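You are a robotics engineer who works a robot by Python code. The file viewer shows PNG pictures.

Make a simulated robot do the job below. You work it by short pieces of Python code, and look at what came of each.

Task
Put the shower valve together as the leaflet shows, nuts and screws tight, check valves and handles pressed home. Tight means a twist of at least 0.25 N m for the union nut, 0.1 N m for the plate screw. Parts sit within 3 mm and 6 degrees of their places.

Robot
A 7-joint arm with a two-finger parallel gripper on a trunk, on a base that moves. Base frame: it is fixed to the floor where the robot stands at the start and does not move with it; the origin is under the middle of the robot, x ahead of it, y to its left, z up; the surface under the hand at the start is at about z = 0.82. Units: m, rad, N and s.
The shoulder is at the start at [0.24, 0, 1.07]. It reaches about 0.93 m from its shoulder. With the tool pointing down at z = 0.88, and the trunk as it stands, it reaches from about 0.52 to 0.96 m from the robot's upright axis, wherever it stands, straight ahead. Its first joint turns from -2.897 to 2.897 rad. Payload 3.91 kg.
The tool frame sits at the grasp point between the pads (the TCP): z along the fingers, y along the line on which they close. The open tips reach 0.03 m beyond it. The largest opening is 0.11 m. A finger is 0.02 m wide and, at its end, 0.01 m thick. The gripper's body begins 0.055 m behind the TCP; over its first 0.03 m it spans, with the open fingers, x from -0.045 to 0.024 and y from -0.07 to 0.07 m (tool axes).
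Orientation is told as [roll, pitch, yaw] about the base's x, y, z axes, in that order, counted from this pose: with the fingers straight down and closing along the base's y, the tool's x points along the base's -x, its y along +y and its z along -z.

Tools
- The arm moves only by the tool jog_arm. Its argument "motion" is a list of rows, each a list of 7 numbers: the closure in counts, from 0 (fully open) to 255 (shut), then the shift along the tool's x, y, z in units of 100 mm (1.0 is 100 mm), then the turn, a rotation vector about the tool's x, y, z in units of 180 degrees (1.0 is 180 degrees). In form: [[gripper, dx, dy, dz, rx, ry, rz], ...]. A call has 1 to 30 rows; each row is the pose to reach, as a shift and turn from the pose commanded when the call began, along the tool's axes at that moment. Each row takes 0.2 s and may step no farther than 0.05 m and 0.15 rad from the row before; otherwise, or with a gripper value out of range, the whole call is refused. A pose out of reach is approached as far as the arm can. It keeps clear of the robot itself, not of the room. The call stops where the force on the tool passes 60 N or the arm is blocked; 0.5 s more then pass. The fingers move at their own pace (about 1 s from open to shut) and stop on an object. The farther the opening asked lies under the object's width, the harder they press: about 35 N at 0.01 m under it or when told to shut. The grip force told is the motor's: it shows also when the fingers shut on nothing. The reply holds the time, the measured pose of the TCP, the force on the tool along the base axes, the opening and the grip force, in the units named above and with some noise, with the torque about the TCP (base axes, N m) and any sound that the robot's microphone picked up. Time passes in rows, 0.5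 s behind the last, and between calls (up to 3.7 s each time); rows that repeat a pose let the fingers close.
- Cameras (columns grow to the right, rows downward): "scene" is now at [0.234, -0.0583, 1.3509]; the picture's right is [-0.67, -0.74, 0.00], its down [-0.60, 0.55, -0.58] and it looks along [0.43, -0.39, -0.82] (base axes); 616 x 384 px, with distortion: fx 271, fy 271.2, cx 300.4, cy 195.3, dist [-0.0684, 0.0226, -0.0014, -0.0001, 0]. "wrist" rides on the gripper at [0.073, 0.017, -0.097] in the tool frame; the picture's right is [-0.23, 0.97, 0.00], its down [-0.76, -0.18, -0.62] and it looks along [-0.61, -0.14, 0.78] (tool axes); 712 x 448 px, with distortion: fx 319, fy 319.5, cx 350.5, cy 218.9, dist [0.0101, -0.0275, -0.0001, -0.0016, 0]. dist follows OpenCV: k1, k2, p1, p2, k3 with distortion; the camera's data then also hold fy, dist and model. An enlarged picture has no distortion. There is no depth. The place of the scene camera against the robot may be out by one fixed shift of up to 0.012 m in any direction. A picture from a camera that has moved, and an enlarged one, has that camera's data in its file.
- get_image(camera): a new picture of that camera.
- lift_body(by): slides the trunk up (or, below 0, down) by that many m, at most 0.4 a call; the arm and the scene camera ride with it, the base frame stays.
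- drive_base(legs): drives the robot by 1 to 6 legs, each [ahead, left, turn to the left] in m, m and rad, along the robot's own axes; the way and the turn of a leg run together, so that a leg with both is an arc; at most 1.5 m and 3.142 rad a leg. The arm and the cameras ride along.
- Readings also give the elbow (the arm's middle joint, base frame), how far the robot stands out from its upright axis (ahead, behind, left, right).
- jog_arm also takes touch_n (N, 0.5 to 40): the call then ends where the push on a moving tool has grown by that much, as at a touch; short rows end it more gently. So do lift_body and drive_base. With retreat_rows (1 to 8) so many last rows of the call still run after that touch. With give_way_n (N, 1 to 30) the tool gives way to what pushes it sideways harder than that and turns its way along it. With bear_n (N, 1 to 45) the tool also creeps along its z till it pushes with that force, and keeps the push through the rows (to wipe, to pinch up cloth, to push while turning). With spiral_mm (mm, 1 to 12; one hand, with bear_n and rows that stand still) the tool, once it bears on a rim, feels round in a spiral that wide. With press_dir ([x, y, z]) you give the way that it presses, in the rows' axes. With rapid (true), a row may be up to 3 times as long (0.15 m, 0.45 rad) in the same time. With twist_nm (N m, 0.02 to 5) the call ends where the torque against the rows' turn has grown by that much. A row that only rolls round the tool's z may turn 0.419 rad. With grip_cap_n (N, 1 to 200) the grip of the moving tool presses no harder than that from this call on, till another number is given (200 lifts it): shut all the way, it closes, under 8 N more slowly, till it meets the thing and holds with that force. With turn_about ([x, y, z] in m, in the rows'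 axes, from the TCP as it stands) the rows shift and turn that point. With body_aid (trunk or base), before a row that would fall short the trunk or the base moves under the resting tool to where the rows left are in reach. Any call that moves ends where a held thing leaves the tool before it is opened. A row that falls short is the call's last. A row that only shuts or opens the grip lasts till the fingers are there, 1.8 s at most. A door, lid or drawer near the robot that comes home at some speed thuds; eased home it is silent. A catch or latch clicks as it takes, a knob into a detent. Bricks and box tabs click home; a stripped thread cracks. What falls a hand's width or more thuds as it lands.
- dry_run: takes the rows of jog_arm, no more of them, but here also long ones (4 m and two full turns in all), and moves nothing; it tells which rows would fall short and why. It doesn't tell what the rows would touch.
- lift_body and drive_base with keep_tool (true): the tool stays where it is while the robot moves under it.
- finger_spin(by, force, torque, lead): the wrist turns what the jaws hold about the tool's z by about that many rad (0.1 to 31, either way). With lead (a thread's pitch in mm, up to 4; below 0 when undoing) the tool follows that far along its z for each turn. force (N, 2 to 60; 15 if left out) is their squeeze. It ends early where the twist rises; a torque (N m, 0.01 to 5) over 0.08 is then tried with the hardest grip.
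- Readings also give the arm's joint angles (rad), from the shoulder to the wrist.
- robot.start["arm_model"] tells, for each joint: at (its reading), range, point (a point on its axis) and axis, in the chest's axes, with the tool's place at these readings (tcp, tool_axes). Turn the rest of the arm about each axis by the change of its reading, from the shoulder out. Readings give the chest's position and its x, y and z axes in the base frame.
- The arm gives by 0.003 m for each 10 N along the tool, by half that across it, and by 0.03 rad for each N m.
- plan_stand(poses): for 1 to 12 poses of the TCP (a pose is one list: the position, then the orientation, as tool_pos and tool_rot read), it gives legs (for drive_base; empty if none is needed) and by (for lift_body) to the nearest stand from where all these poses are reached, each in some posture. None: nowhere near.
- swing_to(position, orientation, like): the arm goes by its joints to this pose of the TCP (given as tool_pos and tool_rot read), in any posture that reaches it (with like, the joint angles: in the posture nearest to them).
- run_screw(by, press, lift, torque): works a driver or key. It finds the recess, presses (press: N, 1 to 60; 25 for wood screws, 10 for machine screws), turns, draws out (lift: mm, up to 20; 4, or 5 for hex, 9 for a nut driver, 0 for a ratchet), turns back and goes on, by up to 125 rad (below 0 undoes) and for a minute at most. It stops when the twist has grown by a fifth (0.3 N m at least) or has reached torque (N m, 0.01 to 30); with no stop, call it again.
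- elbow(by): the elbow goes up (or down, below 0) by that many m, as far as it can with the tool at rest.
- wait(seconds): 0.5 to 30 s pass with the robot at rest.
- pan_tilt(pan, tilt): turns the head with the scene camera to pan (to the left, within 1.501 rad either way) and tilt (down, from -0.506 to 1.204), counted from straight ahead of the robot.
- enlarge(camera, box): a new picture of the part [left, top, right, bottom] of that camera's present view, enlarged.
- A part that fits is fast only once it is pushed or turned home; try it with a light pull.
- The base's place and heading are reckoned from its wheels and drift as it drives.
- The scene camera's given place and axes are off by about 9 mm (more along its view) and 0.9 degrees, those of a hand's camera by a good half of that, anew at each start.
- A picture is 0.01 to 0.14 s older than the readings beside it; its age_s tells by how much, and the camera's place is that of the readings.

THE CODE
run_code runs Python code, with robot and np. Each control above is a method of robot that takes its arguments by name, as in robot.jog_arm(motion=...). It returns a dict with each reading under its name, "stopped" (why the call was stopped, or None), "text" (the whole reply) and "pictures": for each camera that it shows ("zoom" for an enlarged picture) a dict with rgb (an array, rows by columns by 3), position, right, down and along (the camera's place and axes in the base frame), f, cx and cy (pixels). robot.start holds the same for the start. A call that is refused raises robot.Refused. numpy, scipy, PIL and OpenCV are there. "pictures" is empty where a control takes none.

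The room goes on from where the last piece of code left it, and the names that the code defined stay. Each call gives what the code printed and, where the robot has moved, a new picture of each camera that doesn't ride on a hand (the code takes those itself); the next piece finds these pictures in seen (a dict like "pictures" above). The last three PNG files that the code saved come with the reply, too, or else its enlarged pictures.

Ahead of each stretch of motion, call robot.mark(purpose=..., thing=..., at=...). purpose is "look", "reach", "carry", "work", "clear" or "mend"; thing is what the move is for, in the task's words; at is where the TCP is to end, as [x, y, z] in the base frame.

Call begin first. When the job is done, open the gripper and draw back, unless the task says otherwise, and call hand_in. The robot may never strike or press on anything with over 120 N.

Request:
begin()

```text
The code runs in /workdir/runs/start0.
clock: 0.0
tool_pos: [0.5043, 0.1543, 1.115]
tool_rot: [0.0, 0.0, -0.001]
contact_force: [-0.2, 0.1, 0.1]
torque: [-0.02, -0.03, -0.01]
gripper_width: 0.1101
finger_force: 0.0
joint angles: [-1.787, 1.965, 0.981, 2.183, 0.901, 1.772, 2.553]
elbow: [0.1983, 0.3232, 1.2282]
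trunk travel left (down, up): [-0.585, 0.097]
robot x, y, heading: [-0.0034, -0.0007, 0.002]
stands out: [0.555, 0.34, 0.402, 0.34]
chest position: [0.1404, 0.0005, 1.071]
chest axes: [[1.0, 0.0, 0.0], [0.0, 1.0, 0.0], [0.0, 0.0, 1.0]]
head pan, tilt: [-0.738, 0.956]
at 0 s; pictures: scene
```

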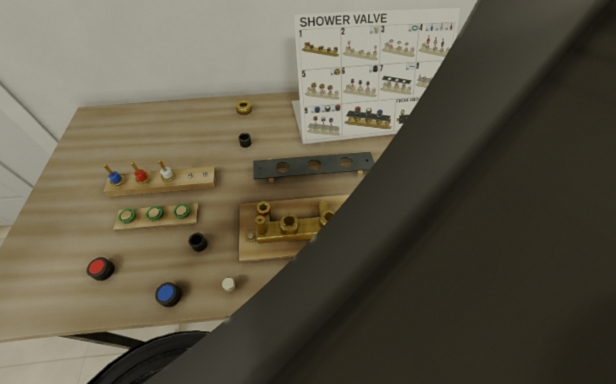

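```python
import json
print(robot.start.keys())
for k,v in robot.start.items():
    if k not in ('pictures',):
        print(k, v)
print({k:(v if k!='rgb' else v.shape) for k,v in robot.start['pictures']['scene'].items()})
r=robot.get_image(camera='wrist')
print(r['text'])
print({k:(v if k!='rgb' else v.shape) for k,v in r['pictures']['wrist'].items()})
from PIL import Image
Image.fromarray(r['pictures']['wrist']['rgb']).save('w0.png')
z=robot.enlarge(camera='scene',box=[285,0,465,150])
print(z['text'])
Image.fromarray(z['pictures']['zoom']['rgb']).save('z0.png')
```

```text
dict_keys(['stopped', 'text', 'clock', 'tool_pos', 'tool_rot', 'contact_force', 'torque', 'gripper_width', 'finger_force', 'joint angles', 'elbow', 'trunk travel left (down, up)', 'robot x, y, heading', 'stands out', 'chest position', 'chest axes', 'head pan, tilt', 'pictures', 'arm_model'])
stopped None
text clock: 0.0
tool_pos: [0.5043, 0.1543, 1.115]
tool_rot: [0.0, 0.0, -0.001]
contact_force: [-0.2, 0.1, 0.1]
torque: [-0.02, -0.03, -0.01]
gripper_width: 0.1101
finger_force: 0.0
joint angles: [-1.787, 1.965, 0.981, 2.183, 0.901, 1.772, 2.553]
elbow: [0.1983, 0.3232, 1.2282]
trunk travel left (down, up): [-0.585, 0.097]
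robot x, y, heading: [-0.0034, -0.0007, 0.002]
stands out: [0.555, 0.34, 0.402, 0.34]
chest position: [0.1404, 0.0005, 1.071]
chest axes: [[1.0, 0.0, 0.0], [0.0, 1.0, 0.0], [0.0, 0.0, 1.0]]
head pan, tilt: [-0.738, 0.956]
clock 0.0
tool_pos [0.5043, 0.1543, 1.115]
tool_rot [0.0, 0.0, -0.001]
contact_force [-0.2, 0.1, 0.1]
torque [-0.02, -0.03, -0.01]
gripper_width 0.1101
finger_force 0.0
joint angles [-1.787, 1.965, 0.981, 2.183, 0.901, 1.772, 2.553]
elbow [0.1983, 0.3232, 1.2282]
trunk travel left (down, up) [-0.585, 0.097]
robot x, y, heading [-0.0034, -0.0007, 0.002]
stands out [0.555, 0.34, 0.402, 0.34]
chest position [0.1404, 0.0005, 1.071]
chest axes [[1.0, 0.0, 0.0], [0.0, 1.0, 0.0], [0.0, 0.0, 1.0]]
head pan, tilt [-0.738, 0.956]
arm_model {'at': [-1.78652, 1.96507, 0.98157, 2.18323, 0.89972, 1.77168, 2.55394], 'range': [[-2.86234, 2.86234], [-1.15192, 2.16421], [-2.56563, 2.56563], [0.03491, 2.56563], [-2.86234, 2.86234], [-2.00713, 2.00713], [-3.00197, 3.00197]], 'point': [[0.1, 0.0, 0.1], [0.1, 0.0, 0.0], [0.0787, 0.0974, 0.0415], [0.0591, 0.3236, 0.1564], [0.1648, 0.2864, 0.2008], [0.3644, 0.1533, 0.2495], [0.3643, 0.1533, 0.1795]], 'axis': [[0.0, 0.0, -1.0], [0.9768, 0.214, 0.0], [-0.1976, 0.9019, 0.3842], [0.4745, 0.4309, -0.7676], [0.8155, -0.5436, 0.199], [0.5546, 0.8321, 0.0], [-0.0005, 0.0003, -1.0]], 'slides': [False, False, False, False, False, False, False], 'tcp': [0.3643, 0.1534, 0.0445], 'tool_axes': [[-1.0, 0.0003, 0.0005], [0.0003, 1.0, 0.0003], [-0.0005, 0.0003, -1.0]]}
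{'position': array([ 0.234 , -0.0583,  1.3509]), 'right': array([-0.6732, -0.7395,  0.    ]), 'down': array([-0.6045,  0.5503, -0.5759]), 'along': array([ 0.4259, -0.3877, -0.8175]), 'f': 271.0, 'cx': 300.4, 'cy': 195.3, 'fy': 271.2, 'dist': array([-0.0684,  0.0226, -0.0014, -0.0001,  0.    ]), 'model': 'radial', 'age_s': 0.045, 'rgb': (384, 616, 3)}
taken
{'position': array([0.4311, 0.1699, 1.2122]), 'right': array([ 2.272e-01,  9.739e-01, -1.000e-04]), 'down': array([ 0.7616, -0.1776,  0.6233]), 'along': array([ 0.6069, -0.1418, -0.782 ]), 'f': 319.0, 'cx': 350.5, 'cy': 218.9, 'fy': 319.5, 'dist': array([ 0.0101, -0.0275, -0.0001, -0.0016,  0.    ]), 'model': 'radial', 'age_s': 0.027, 'rgb': (448, 712, 3)}
2.43 times; it has an f, cx and cy of its own
at 0 s; pictures: w0.png, z0.png
```

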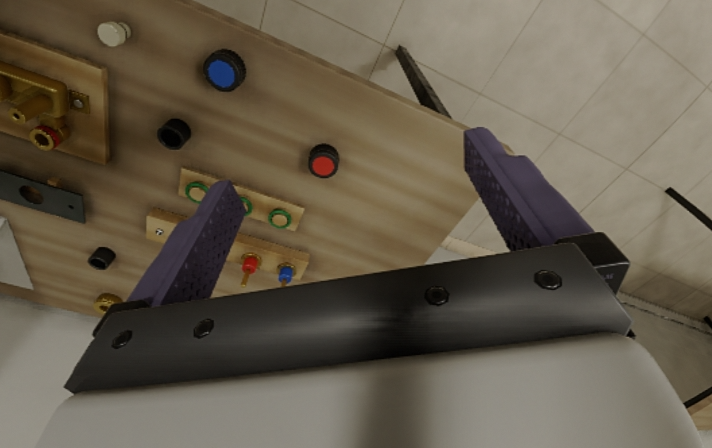

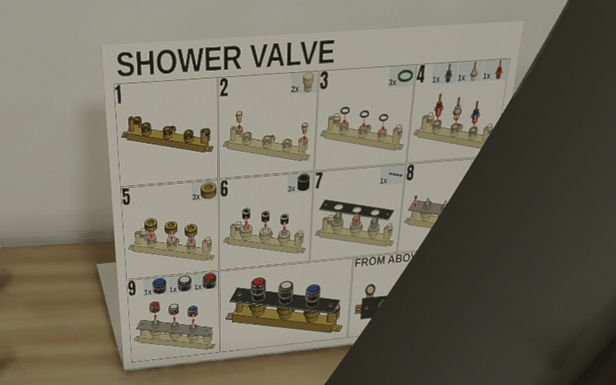

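```python
import cv2
def save(p,name,scale=1):
    im=Image.fromarray(p['rgb'])
    if scale!=1: im=im.resize((int(im.width*scale),int(im.height*scale)),Image.LANCZOS)
    im.save(name)
def ray(p,u,v):
    K=np.array([[p['f'],0,p['cx']],[0,p.get('fy',p['f']),p['cy']],[0,0,1.]])
    d=p.get('dist',None)
    if d is None: d=np.zeros(5)
    xy=cv2.undistortPoints(np.array([[[u,v]]],float),K,np.array(d,float))[0,0]
    r=np.array(p['along'])+xy[0]*np.array(p['right'])+xy[1]*np.array(p['down'])
    return r/np.linalg.norm(r)
def onz(p,u,v,z):
    r=ray(p,u,v); o=np.array(p['position'])
    return o+r*(z-o[2])/r[2]
def proj(p,X):
    X=np.atleast_2d(np.array(X,float))-np.array(p['position'])
    c=np.stack([X@np.array(p['right']),X@np.array(p['down']),X@np.array(p['along'])],1)
    K=np.array([[p['f'],0,p['cx']],[0,p.get('fy',p['f']),p['cy']],[0,0,1.]])
    d=p.get('dist',None)
    if d is None: d=np.zeros(5)
    return cv2.projectPoints(c,np.zeros(3),np.zeros(3),K,np.array(d,float))[0][:,0]
S0=robot.start['pictures']['scene']
W0=r['pictures']['wrist']
for n,(u,v) in dict(tableFL=(80,107),wallR=(290,95),front1=(0,337),front2=(220,320),valve=(290,228),red=(99,268),blue=(168,293),cv=(228,285)).items():
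    print(n,onz(S0,u,v,0.82).round(3))
robot.mark(purpose='look',thing='leaflet and parts',at=[0.504,0.154,1.115])
r=robot.pan_tilt(pan=-1.05,tilt=0.80)
print(r['text'])
```

```text
tableFL [ 1.257 -0.013  0.82 ]
wallR [ 0.83  -0.555  0.82 ]
front1 [0.644 0.307 0.82 ]
front2 [ 0.403 -0.012  0.82 ]
valve [ 0.461 -0.234  0.82 ]
red [0.655 0.124 0.82 ]
blue [0.512 0.037 0.82 ]
cv [ 0.447 -0.06   0.82 ]
clock: 1.2
tool_pos: [0.5043, 0.1543, 1.115]
tool_rot: [0.0, 0.0, -0.001]
contact_force: [-0.1, -0.4, -0.6]
torque: [-0.03, 0.01, 0.02]
gripper_width: 0.1101
finger_force: 0.0
joint angles: [-1.787, 1.965, 0.981, 2.183, 0.901, 1.772, 2.553]
elbow: [0.1983, 0.3232, 1.2282]
trunk travel left (down, up): [-0.585, 0.097]
robot x, y, heading: [-0.0034, -0.0007, 0.002]
stands out: [0.555, 0.34, 0.402, 0.34]
chest position: [0.1404, 0.0005, 1.071]
chest axes: [[1.0, 0.0, 0.0], [0.0, 1.0, 0.0], [0.0, 0.0, 1.0]]
head pan, tilt: [-1.051, 0.799]
at 1 s; pictures: scene
```

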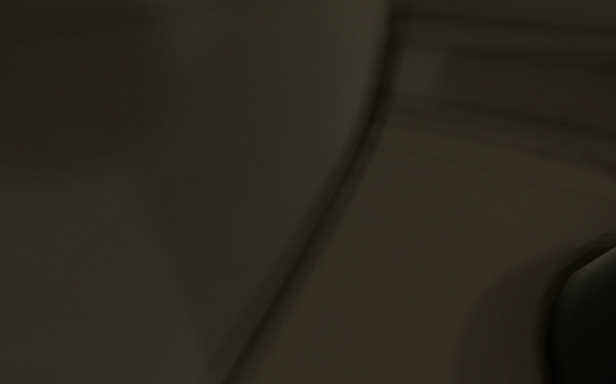

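```python
print({k:(v if k!='rgb' else v.shape) for k,v in seen['scene'].items()})
robot.mark(purpose='look',thing='leaflet and parts',at=[0.504,0.154,1.115])
r=robot.pan_tilt(pan=-0.35,tilt=0.80)
print(r['text'])
```

```text
{'position': array([ 0.2186, -0.0851,  1.3656]), 'right': array([-0.8681, -0.4964,  0.    ]), 'down': array([-0.3557,  0.6221, -0.6975]), 'along': array([ 0.3462, -0.6055, -0.7166]), 'f': 271.0, 'cx': 300.4, 'cy': 195.3, 'fy': 271.2, 'dist': array([-0.0684,  0.0226, -0.0014, -0.0001,  0.    ]), 'model': 'radial', 'age_s': 0.024, 'rgb': (384, 616, 3)}
clock: 2.7
tool_pos: [0.5043, 0.1543, 1.115]
tool_rot: [0.0, 0.0, -0.001]
contact_force: [0.3, 0.6, -0.6]
torque: [0.02, 0.03, -0.03]
gripper_width: 0.1101
finger_force: 0.0
joint angles: [-1.787, 1.965, 0.981, 2.183, 0.901, 1.772, 2.553]
elbow: [0.1983, 0.3232, 1.2282]
trunk travel left (down, up): [-0.585, 0.097]
robot x, y, heading: [-0.0034, -0.0007, 0.002]
stands out: [0.555, 0.34, 0.402, 0.34]
chest position: [0.1404, 0.0005, 1.071]
chest axes: [[1.0, 0.0, 0.0], [0.0, 1.0, 0.0], [0.0, 0.0, 1.0]]
head pan, tilt: [-0.353, 0.799]
at 3 s; pictures: scene
```

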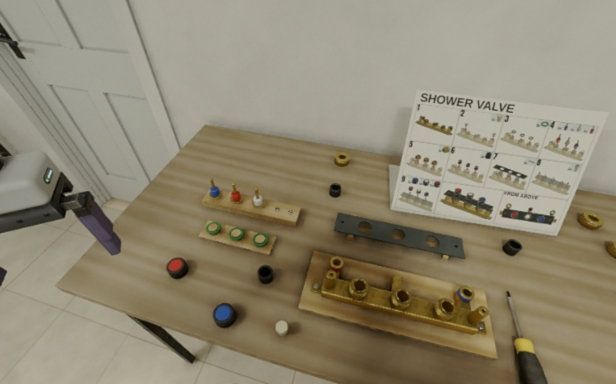

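```python
S1=seen['scene']
print({k:(v if k!='rgb' else v.shape) for k,v in S1.items()})
def zoom(box,name,cam='scene',scale=1):
    z=robot.enlarge(camera=cam,box=[int(b) for b in box]); p=z['pictures']['zoom']; save(p,name,scale); return p
Z1=zoom([400,88,510,156],'a.png',scale=2)
Z2=zoom([500,95,610,165],'b.png',scale=2)
Z3=zoom([390,140,500,220],'c.png',scale=2)
print(Z1['rgb'].shape,Z1['f'])
```

```text
{'position': array([ 0.2619, -0.0339,  1.3656]), 'right': array([-0.3454, -0.9385,  0.    ]), 'down': array([-0.6724,  0.2475, -0.6976]), 'along': array([ 0.6547, -0.2409, -0.7165]), 'f': 271.0, 'cx': 300.4, 'cy': 195.3, 'fy': 271.2, 'dist': array([-0.0684,  0.0226, -0.0014, -0.0001,  0.    ]), 'model': 'radial', 'age_s': 0.029, 'rgb': (384, 616, 3)}
(385, 616, 3) 1418.1
at 3 s; pictures: a.png, b.png, c.png
```

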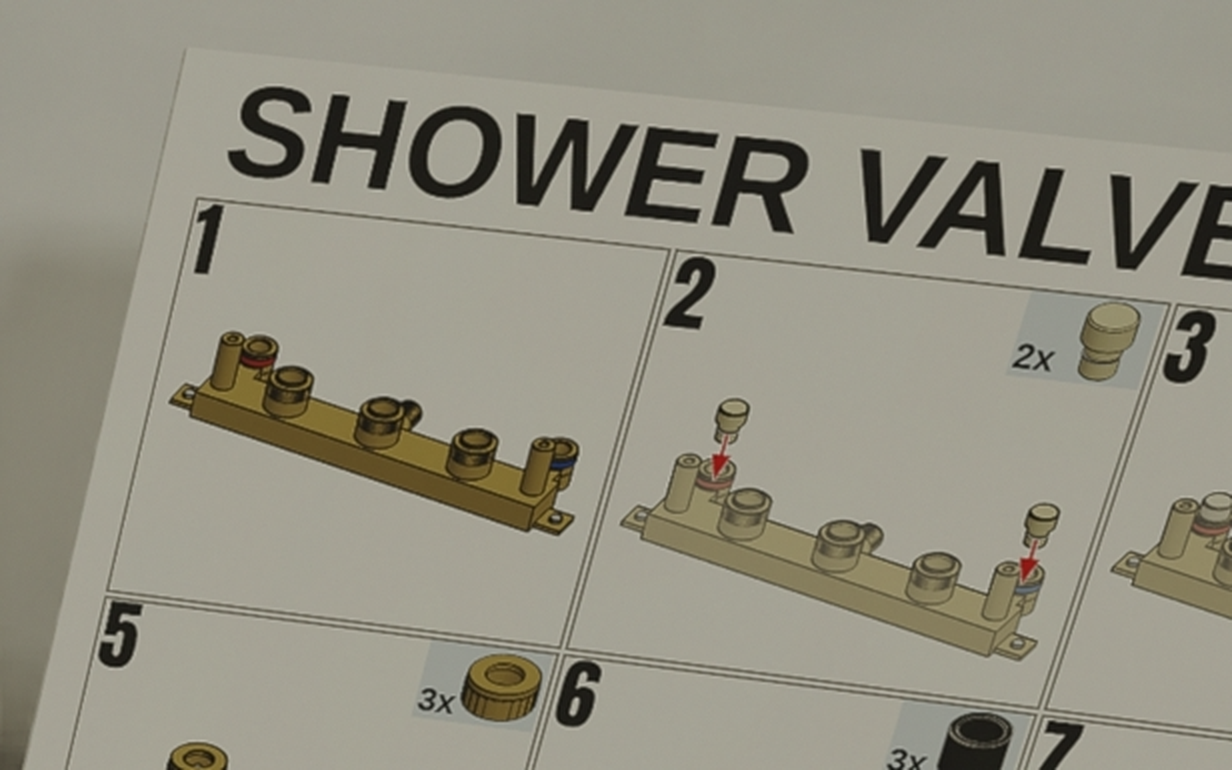

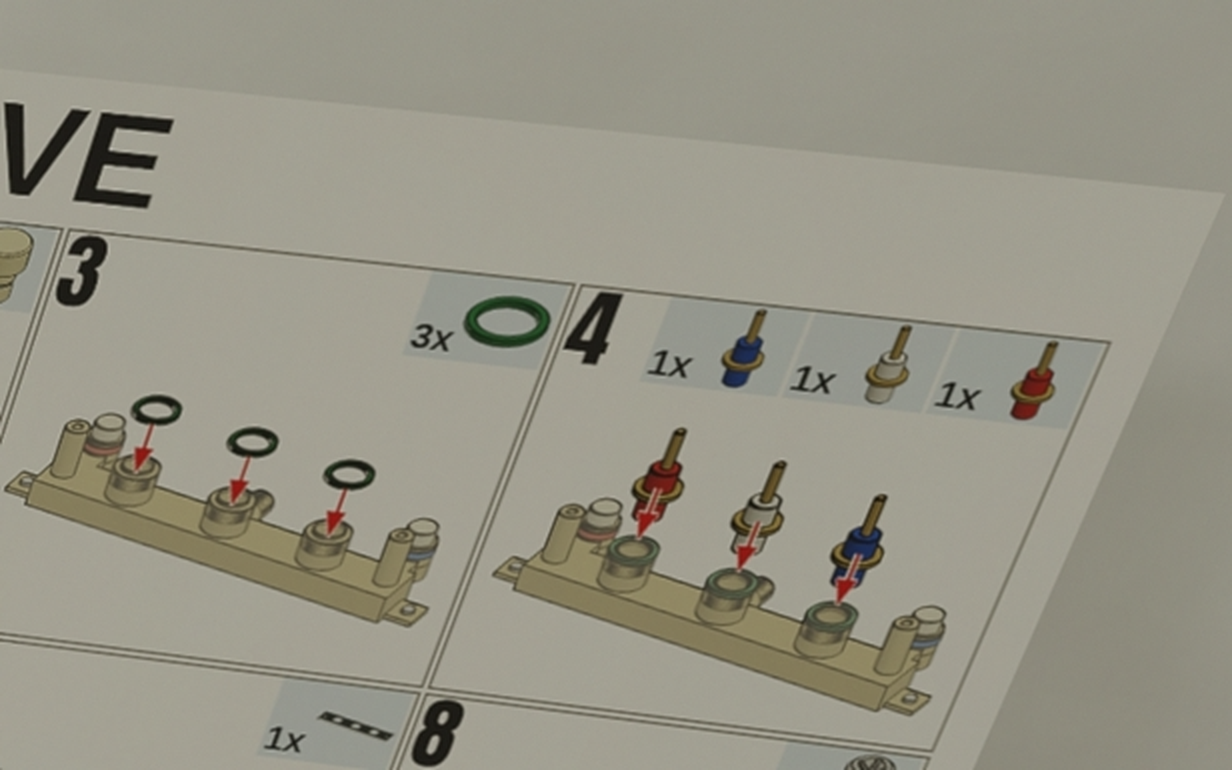

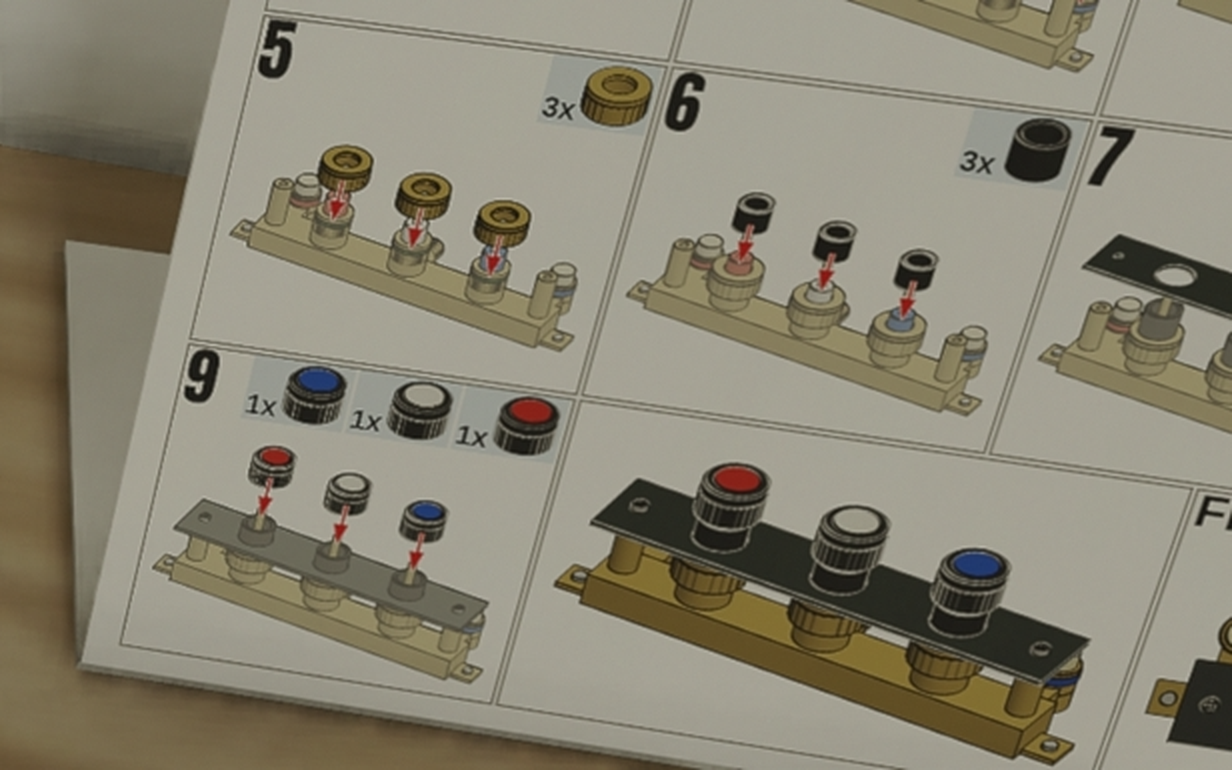

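```python
Z4=zoom([480,150,590,235],'a.png',scale=2)
Z5=zoom([290,240,510,370],'b.png',scale=2)
Z6=zoom([185,170,315,260],'c.png',scale=2)
```

```text
at 3 s; pictures: a.png, b.png, c.png
```

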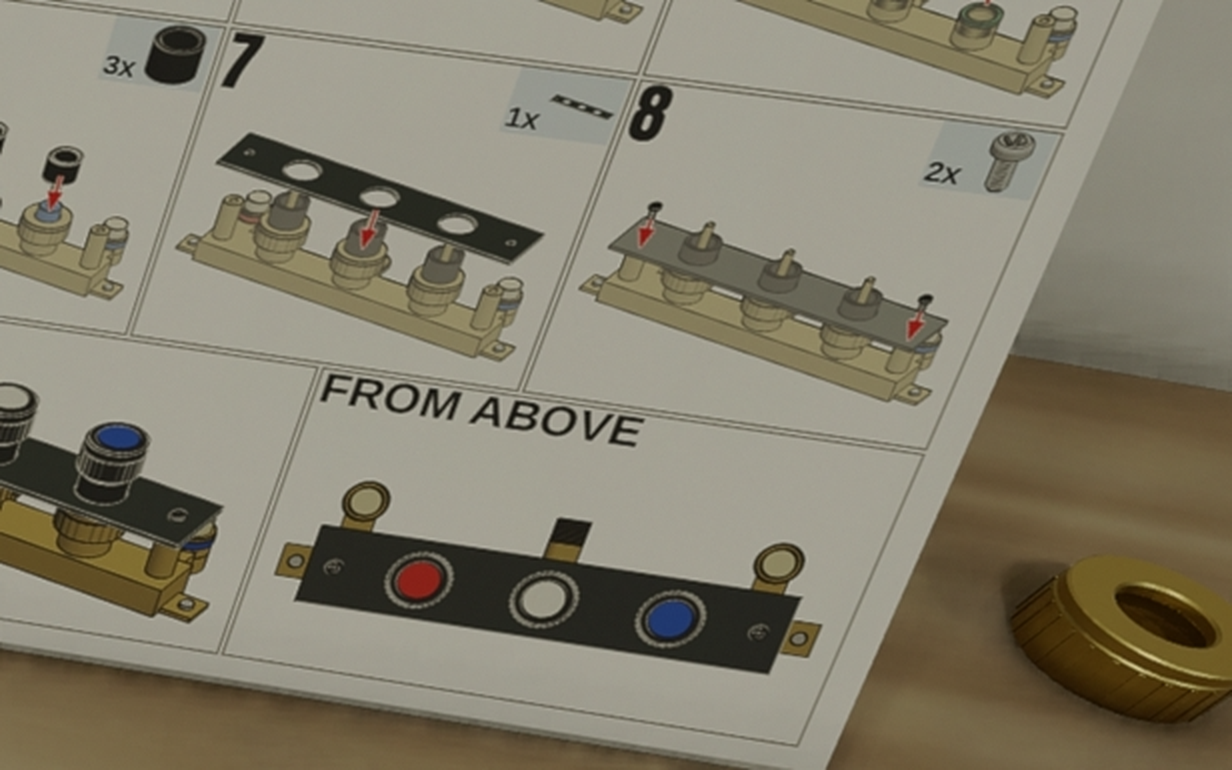

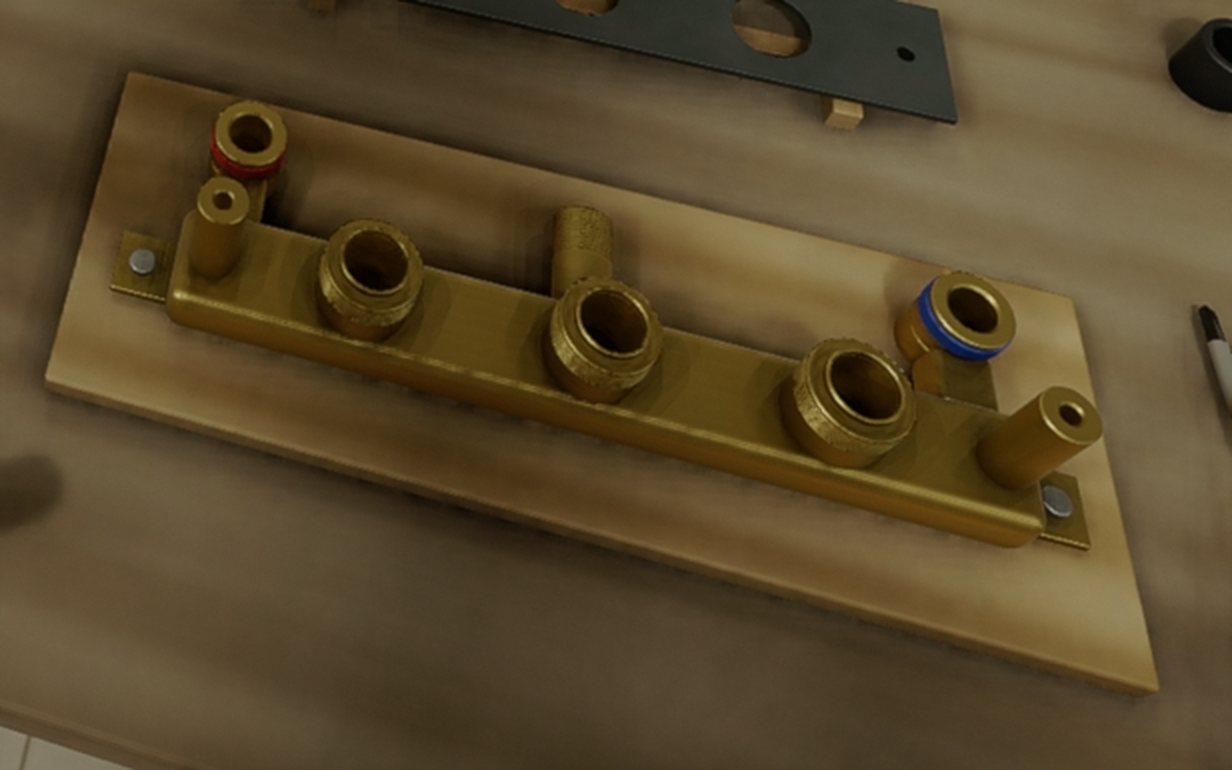

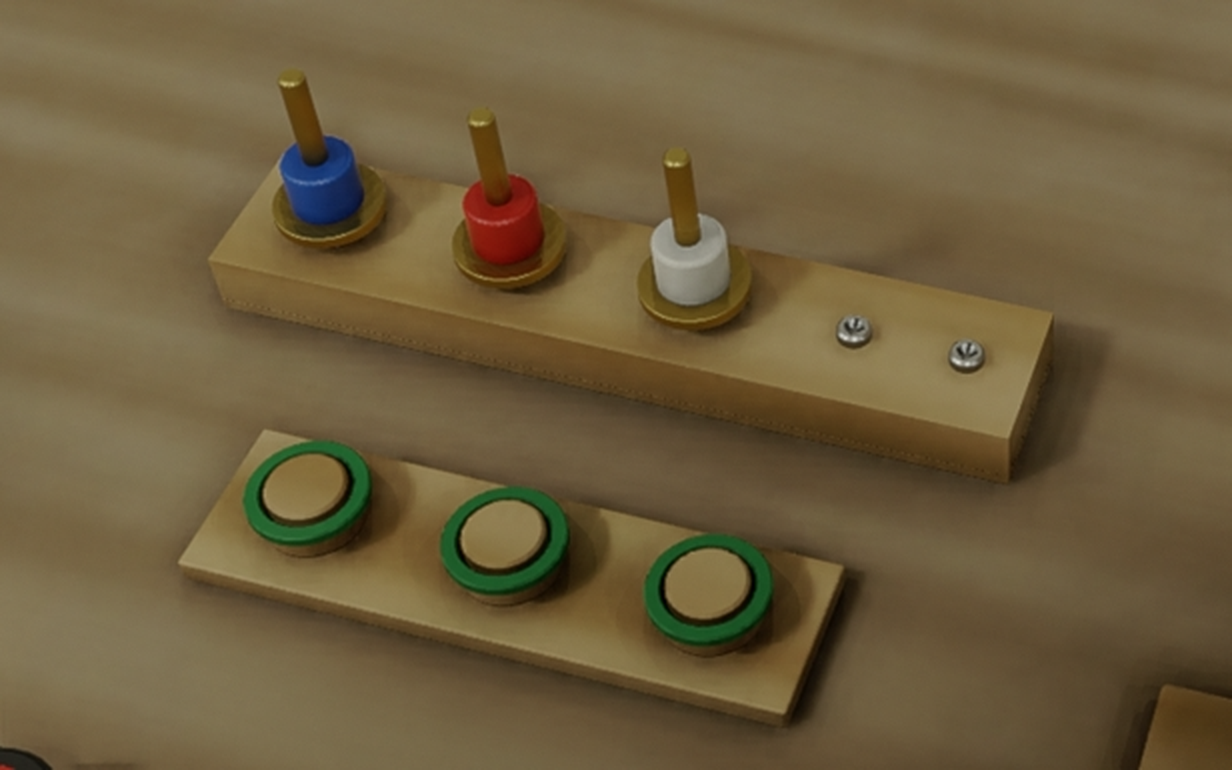

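```python
Z7=zoom([155,245,305,345],'a.png',scale=2)
Z8=zoom([315,140,475,265],'b.png',scale=2)
Z9=zoom([470,200,616,384],'c.png',scale=2)
for n,(u,v,z) in dict(tableFL=(207,124,.82),tableNL=(59,286,.82),front=(335,383,.82),wallR=(610,197,.82),valve=(401,297,.87),boss_l=(359,286,.87),boss_r=(447,306,.87),red=(177,266,.85),blue=(224,313,.85),cv=(282,327,.85),
   sl1=(265,273,.84),sl2=(335,188,.84),sl3=(513,245,.84),nut1=(342,157,.835),nut2=(590,217,.835),nut3=(615,248,.835),tip=(508,292,.83),handle=(530,370,.83),plate=(398,235,.84),
   cb=(215,192,.85),cr=(236,197,.85),cw=(258,202,.85),s1=(277,209,.85),s2=(290,211,.85),g1=(213,227,.84),g2=(237,233,.84),g3=(260,239,.84),lfl=(391,209,.82),lfr=(558,235,.82)).items():
    print(n,onz(S1,u,v,z).round(3))
```

```text
tableFL [ 1.242 -0.013  0.82 ]
tableNL [0.682 0.376 0.82 ]
front [ 0.319 -0.118  0.82 ]
wallR [ 0.437 -1.068  0.82 ]
valve [ 0.396 -0.287  0.87 ]
boss_l [ 0.445 -0.222  0.87 ]
boss_r [ 0.35  -0.358  0.87 ]
red [0.625 0.115 0.85 ]
blue [0.491 0.036 0.85 ]
cv [ 0.43 -0.06  0.85]
sl1 [ 0.552 -0.06   0.84 ]
sl2 [ 0.735 -0.311  0.84 ]
sl3 [ 0.413 -0.627  0.84 ]
nut1 [ 0.86  -0.395  0.835]
nut2 [ 0.404 -0.906  0.835]
nut3 [ 0.319 -0.859  0.835]
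tip [ 0.332 -0.526  0.83 ]
handle [ 0.211 -0.443  0.83 ]
plate [ 0.537 -0.384  0.84 ]
cb [0.824 0.005 0.85 ]
cr [ 0.786 -0.045  0.85 ]
cw [ 0.748 -0.096  0.85 ]
s1 [ 0.708 -0.135  0.85 ]
s2 [ 0.69  -0.164  0.85 ]
g1 [0.714 0.028 0.84 ]
g2 [ 0.676 -0.025  0.84 ]
g3 [ 0.641 -0.072  0.84 ]
lfl [ 0.627 -0.429  0.82 ]
lfr [ 0.398 -0.787  0.82 ]
at 3 s; pictures: a.png, b.png, c.png
```

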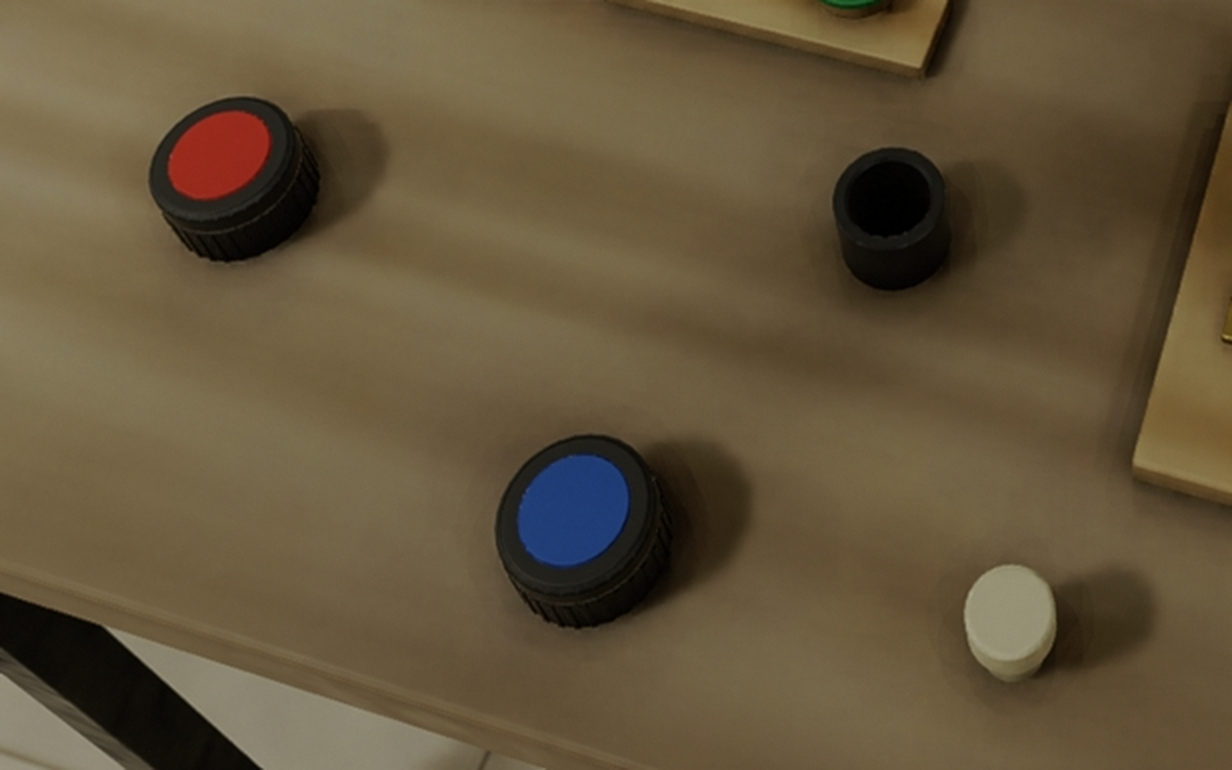

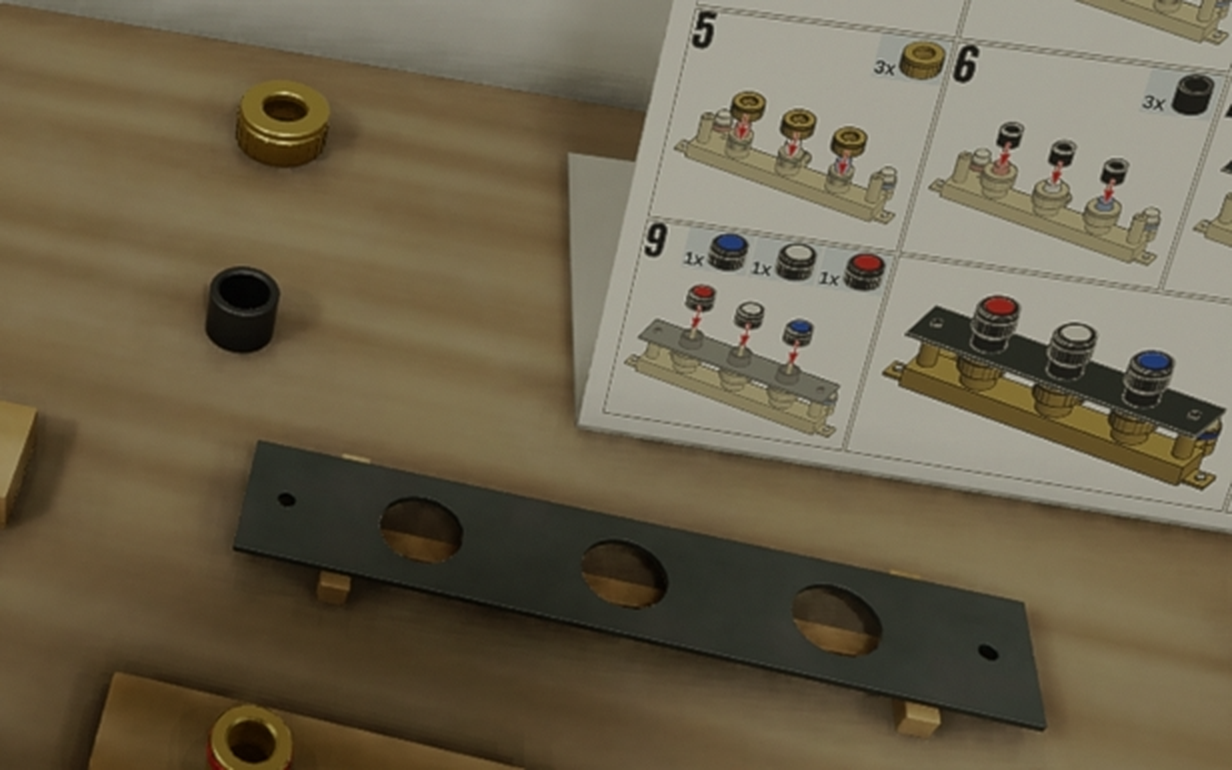

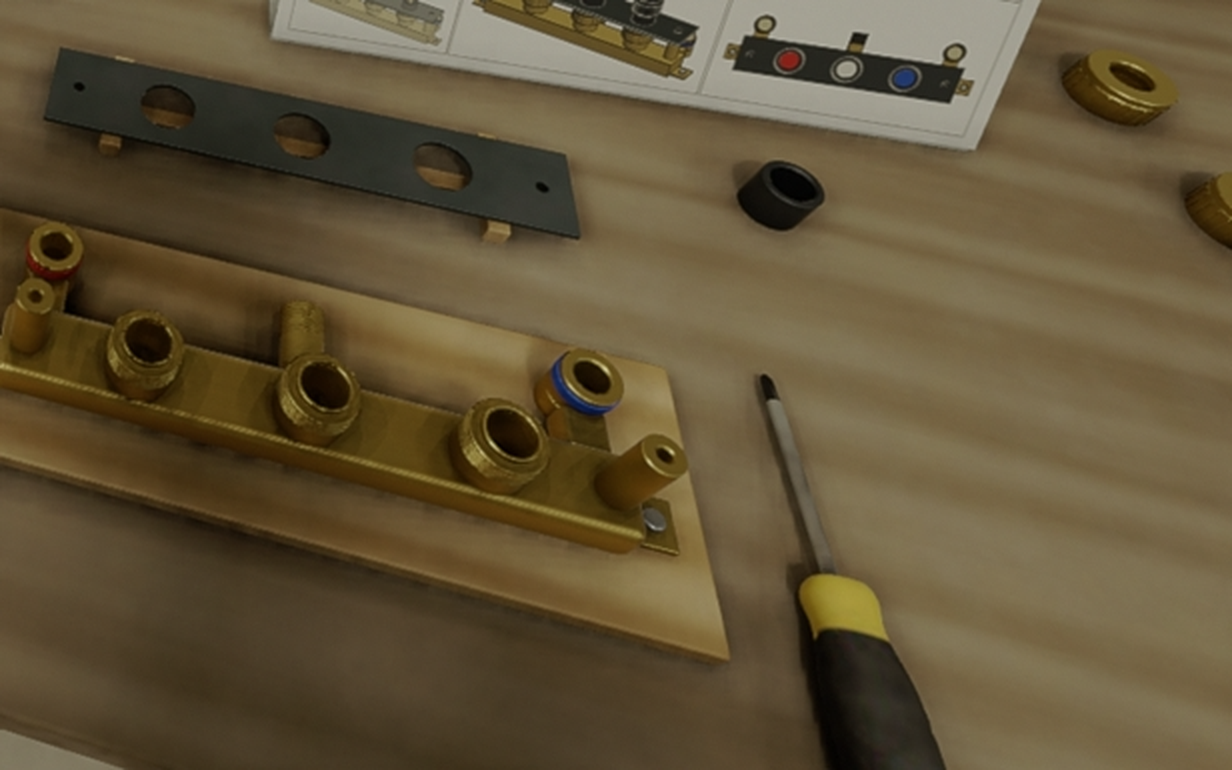

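```python
def leg_to(cur,goal):
    dx,dy=goal[0]-cur[0],goal[1]-cur[1]; th=goal[2]-cur[2]
    a=cur[2]+th/2; s=np.sinc(th/2/np.pi)
    return [float((np.cos(a)*dx+np.sin(a)*dy)/s),float((-np.sin(a)*dx+np.cos(a)*dy)/s),float(th)]
H=-0.625
ea=np.array([np.cos(H),np.sin(H),0]); eb=np.array([-np.sin(H),np.cos(H),0])
g=-0.095*ea+0.02*eb
leg=leg_to(r['robot x, y, heading'],[g[0],g[1],H]); print(g,leg)
tp=g+0.507*ea+0.155*eb
robot.mark(purpose='reach',thing='shower valve',at=[float(tp[0]),float(tp[1]),1.115])
r=robot.drive_base(legs=[leg]); print(r['text'])
robot.mark(purpose='look',thing='shower valve parts',at=[float(tp[0]),float(tp[1]),1.115])
r=robot.pan_tilt(pan=-0.1,tilt=0.82); print(r['text'])
```

```text
[-0.06533955  0.0718035   0.        ] [-0.08252523769109926, 0.05085962681236897, -0.627]
clock: 5.9
tool_pos: [0.435, -0.1017, 1.1142]
tool_rot: [0.001, 0.001, -0.631]
contact_force: [-0.2, -0.2, -0.6]
torque: [0.05, -0.03, -0.03]
gripper_width: 0.1101
finger_force: 0.1
joint angles: [-1.716, 1.869, 0.944, 2.183, 0.942, 1.864, 2.482]
elbow: [0.3156, 0.2164, 1.1958]
trunk travel left (down, up): [-0.586, 0.097]
robot x, y, heading: [-0.0598, 0.0729, -0.63]
stands out: [0.555, 0.34, 0.415, 0.34]
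chest position: [0.0503, -0.0101, 1.0708]
chest axes: [[0.807, -0.5905, 0.0], [0.5905, 0.807, -0.0001], [0.0001, 0.0001, 1.0]]
head pan, tilt: [-0.353, 0.799]
clock: 7.1
tool_pos: [0.4348, -0.1019, 1.1142]
tool_rot: [0.001, 0.001, -0.631]
contact_force: [0.3, -0.2, 0.4]
torque: [-0.03, 0.01, -0.02]
gripper_width: 0.1101
finger_force: 0.1
joint angles: [-1.716, 1.869, 0.944, 2.183, 0.942, 1.864, 2.48]
elbow: [0.3156, 0.2164, 1.1958]
trunk travel left (down, up): [-0.586, 0.097]
robot x, y, heading: [-0.0599, 0.073, -0.63]
stands out: [0.555, 0.34, 0.415, 0.34]
chest position: [0.0501, -0.0101, 1.0707]
chest axes: [[0.8068, -0.5909, 0.0], [0.5909, 0.8068, 0.0], [0.0, 0.0, 1.0]]
head pan, tilt: [-0.099, 0.819]
at 7 s; pictures: scene
```

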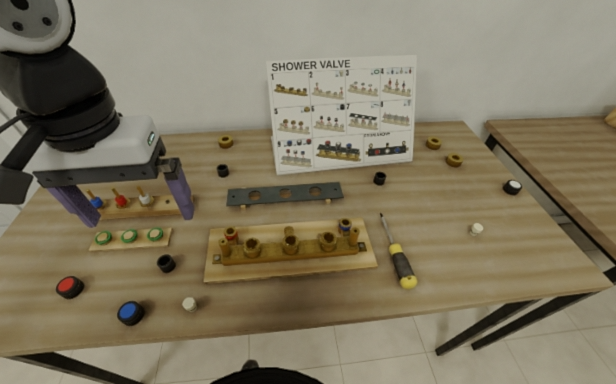

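```python
S2=seen['scene']; R_last=r
H=-0.63
ea=np.array([np.cos(H),np.sin(H),0]); eb=np.array([-np.sin(H),np.cos(H),0]); ez=np.array([0,0,1.])
RT=np.stack([ea,eb,ez],1)
def toT(X): return np.array(X)@RT
def fromT(X): return np.array(X)@RT.T
print(toT(S2['position']))
for n,(u,v,z) in dict(valve=(291,241,.875),boss_l=(252,244,.875),boss_r=(329,237,.875),red=(68,284,.85),blue=(129,310,.85),white=(513,184,.85),cv=(188,302,.85),cv2=(477,227,.85),
   sl1=(165,261,.845),sl2=(222,168,.845),sl3=(380,176,.845),nut1=(225,140,.84),nut2=(433,141,.84),nut3=(454,158,.84),tip=(380,212,.83),handle=(410,287,.835),plate=(284,194,.84),edge1=(100,349,.82),edge2=(500,303,.82)).items():
    print(n,toT(onz(S2,u,v,z)).round(3))
A1=zoom([205,210,308,274],'a.png',scale=2)
A2=zoom([280,205,383,269],'b.png',scale=2)
A3=zoom([340,200,490,295],'c.png',scale=2)
```

```text
[0.17334999 0.01142069 1.3637    ]
valve [ 0.497 -0.001  0.875]
boss_l [0.498 0.082 0.875]
boss_r [ 0.499 -0.084  0.875]
red [0.45  0.463 0.85 ]
blue [0.386 0.318 0.85 ]
white [ 0.633 -0.634  0.85 ]
cv [0.393 0.207 0.85 ]
cv2 [ 0.504 -0.448  0.85 ]
sl1 [0.491 0.274 0.845]
sl2 [0.787 0.178 0.845]
sl3 [ 0.707 -0.269  0.845]
nut1 [0.934 0.184 0.84 ]
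nut2 [ 0.861 -0.502  0.84 ]
nut3 [ 0.769 -0.53   0.84 ]
tip [ 0.591 -0.236  0.83 ]
handle [ 0.385 -0.237  0.835]
plate [0.67  0.005 0.84 ]
edge1 [0.329 0.368 0.82 ]
edge2 [ 0.334 -0.419  0.82 ]
at 7 s; pictures: a.png, b.png, c.png
```

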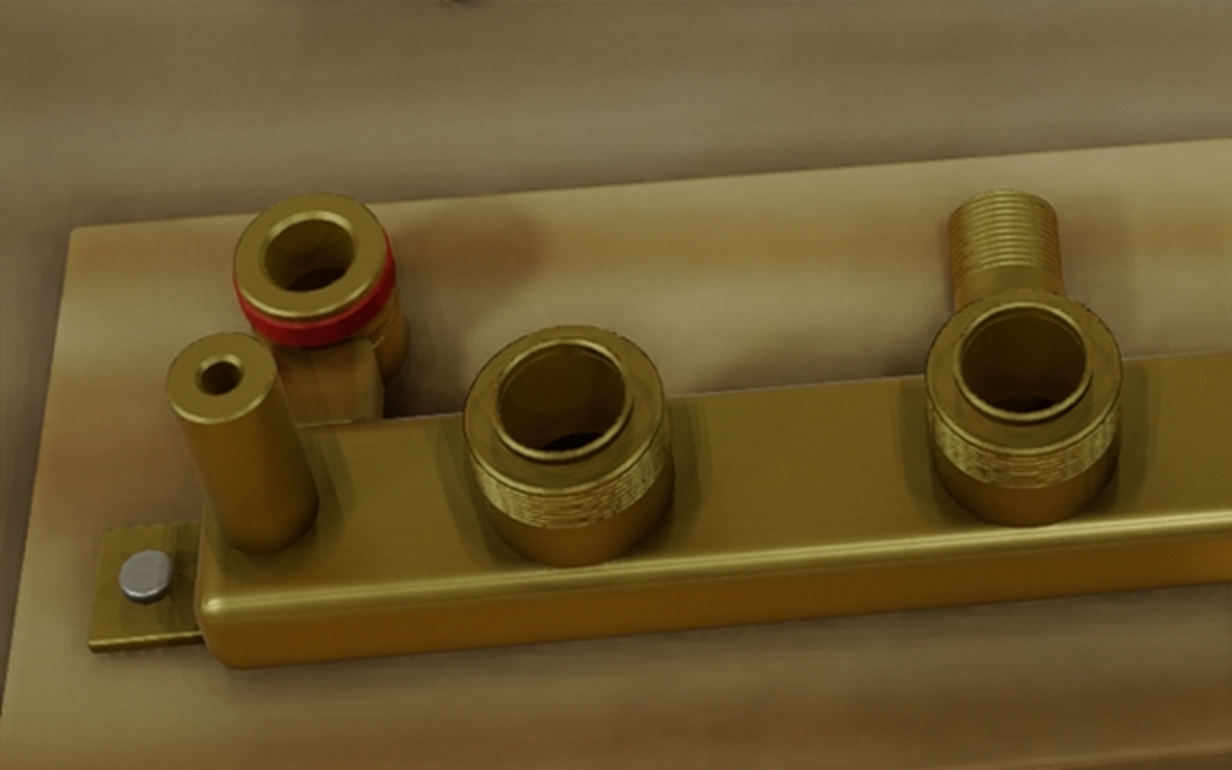

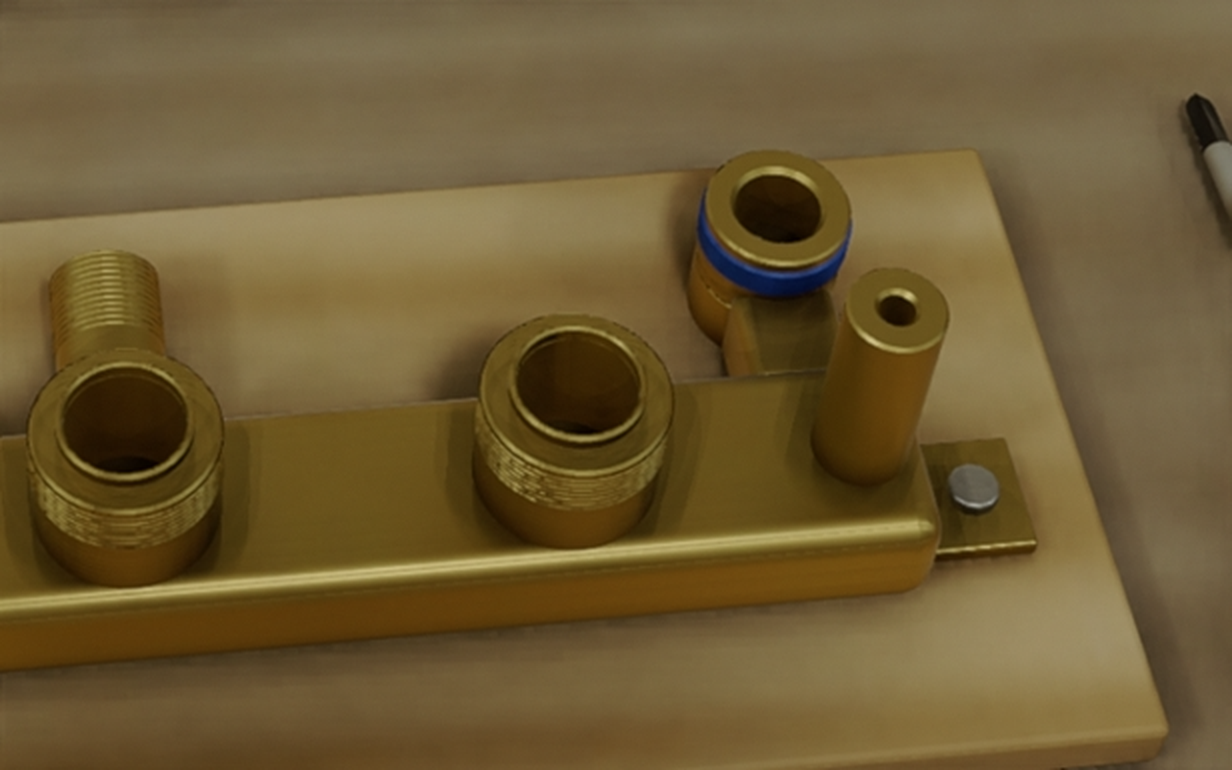

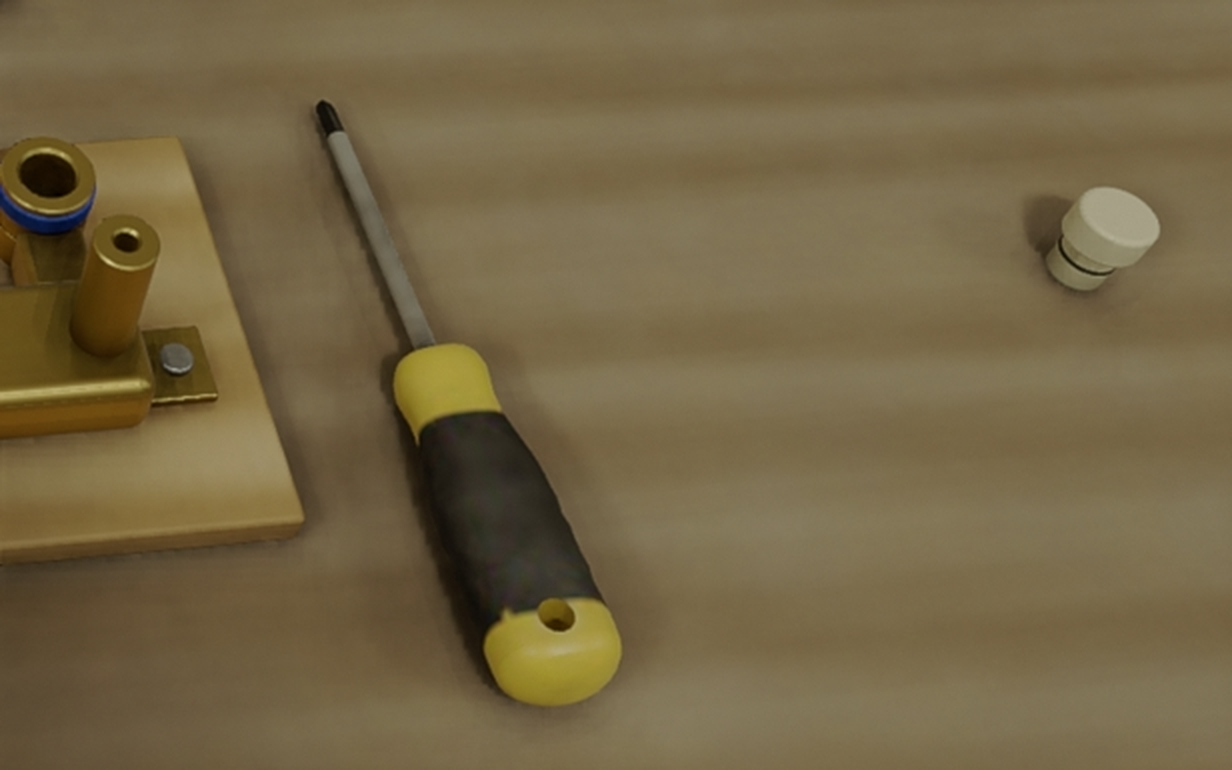

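```python
from scipy.spatial.transform import Rotation as Rot
from scipy.optimize import least_squares
from scipy import ndimage as ndi
def tri(obs):
    A=np.zeros((3,3)); b=np.zeros(3)
    for o,d in obs:
        M=np.eye(3)-np.outer(d,d); A+=M; b+=M@o
    X=np.linalg.solve(A,b)
    return X,[np.linalg.norm(np.cross(X-o,d)) for o,d in obs]
def R2(p,u,v,s=2):  # ray from a pixel of a picture shown s times as large
    return np.array(p['position']),ray(p,(u+.5)/s-.5,(v+.5)/s-.5)
for n,(a,b) in dict(inl_r=((Z5,250,133),(A1,310,255)),post_l=((Z5,223,201),(A1,219,376)),boss_l=((Z5,376,259),(A1,563,397)),boss_c=((Z5,612,317),(A1,1024,361)),boss_r=((Z5,866,383),(A2,579,383)),
    inl_b=((Z5,972,309),(A2,777,204)),post_r=((Z5,1070,414),(A2,897,307)),brd_fl=((Z5,130,72),(A1,73,229)),brd_fr=((Z5,1072,296),(A2,975,149)),brd_nr=((Z5,1158,688),(A2,1167,730)),bolt_l=((Z5,141,261),(A1,144,573)),bolt_r=((Z5,1057,501),(A2,974,486))).items():
    X,e=tri([R2(*a),R2(*b)]); print(n,toT(X).round(4),np.round(e,4))
B1=zoom([137,270,240,334],'a.png',scale=2)
B2=zoom([425,195,528,259],'b.png',scale=2)
B3=zoom([410,125,540,206],'c.png',scale=2)
```

```text
inl_r [0.5353 0.1329 0.8691] [0.0039 0.0039]
post_l [0.4823 0.1364 0.9094] [0.0038 0.0038]
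boss_l [0.4851 0.0816 0.8908] [0.0034 0.0034]
boss_c [0.4888 0.0012 0.8849] [0.0029 0.0029]
boss_r [ 0.4884 -0.0798  0.8854] [0.0028 0.0028]
inl_b [ 0.5395 -0.1292  0.8632] [0.0037 0.0037]
post_r [ 0.4886 -0.1352  0.8995] [0.0033 0.0033]
brd_fl [0.5678 0.1877 0.8402] [0.0041 0.0041]
brd_fr [ 0.5763 -0.1845  0.828 ] [0.0031 0.0031]
brd_nr [ 0.4401 -0.1845  0.8289] [0.0029 0.0029]
bolt_l [0.4827 0.1627 0.8486] [0.004 0.004]
bolt_r [ 0.4894 -0.1599  0.837 ] [0.0032 0.0032]
at 7 s; pictures: a.png, b.png, c.png
```

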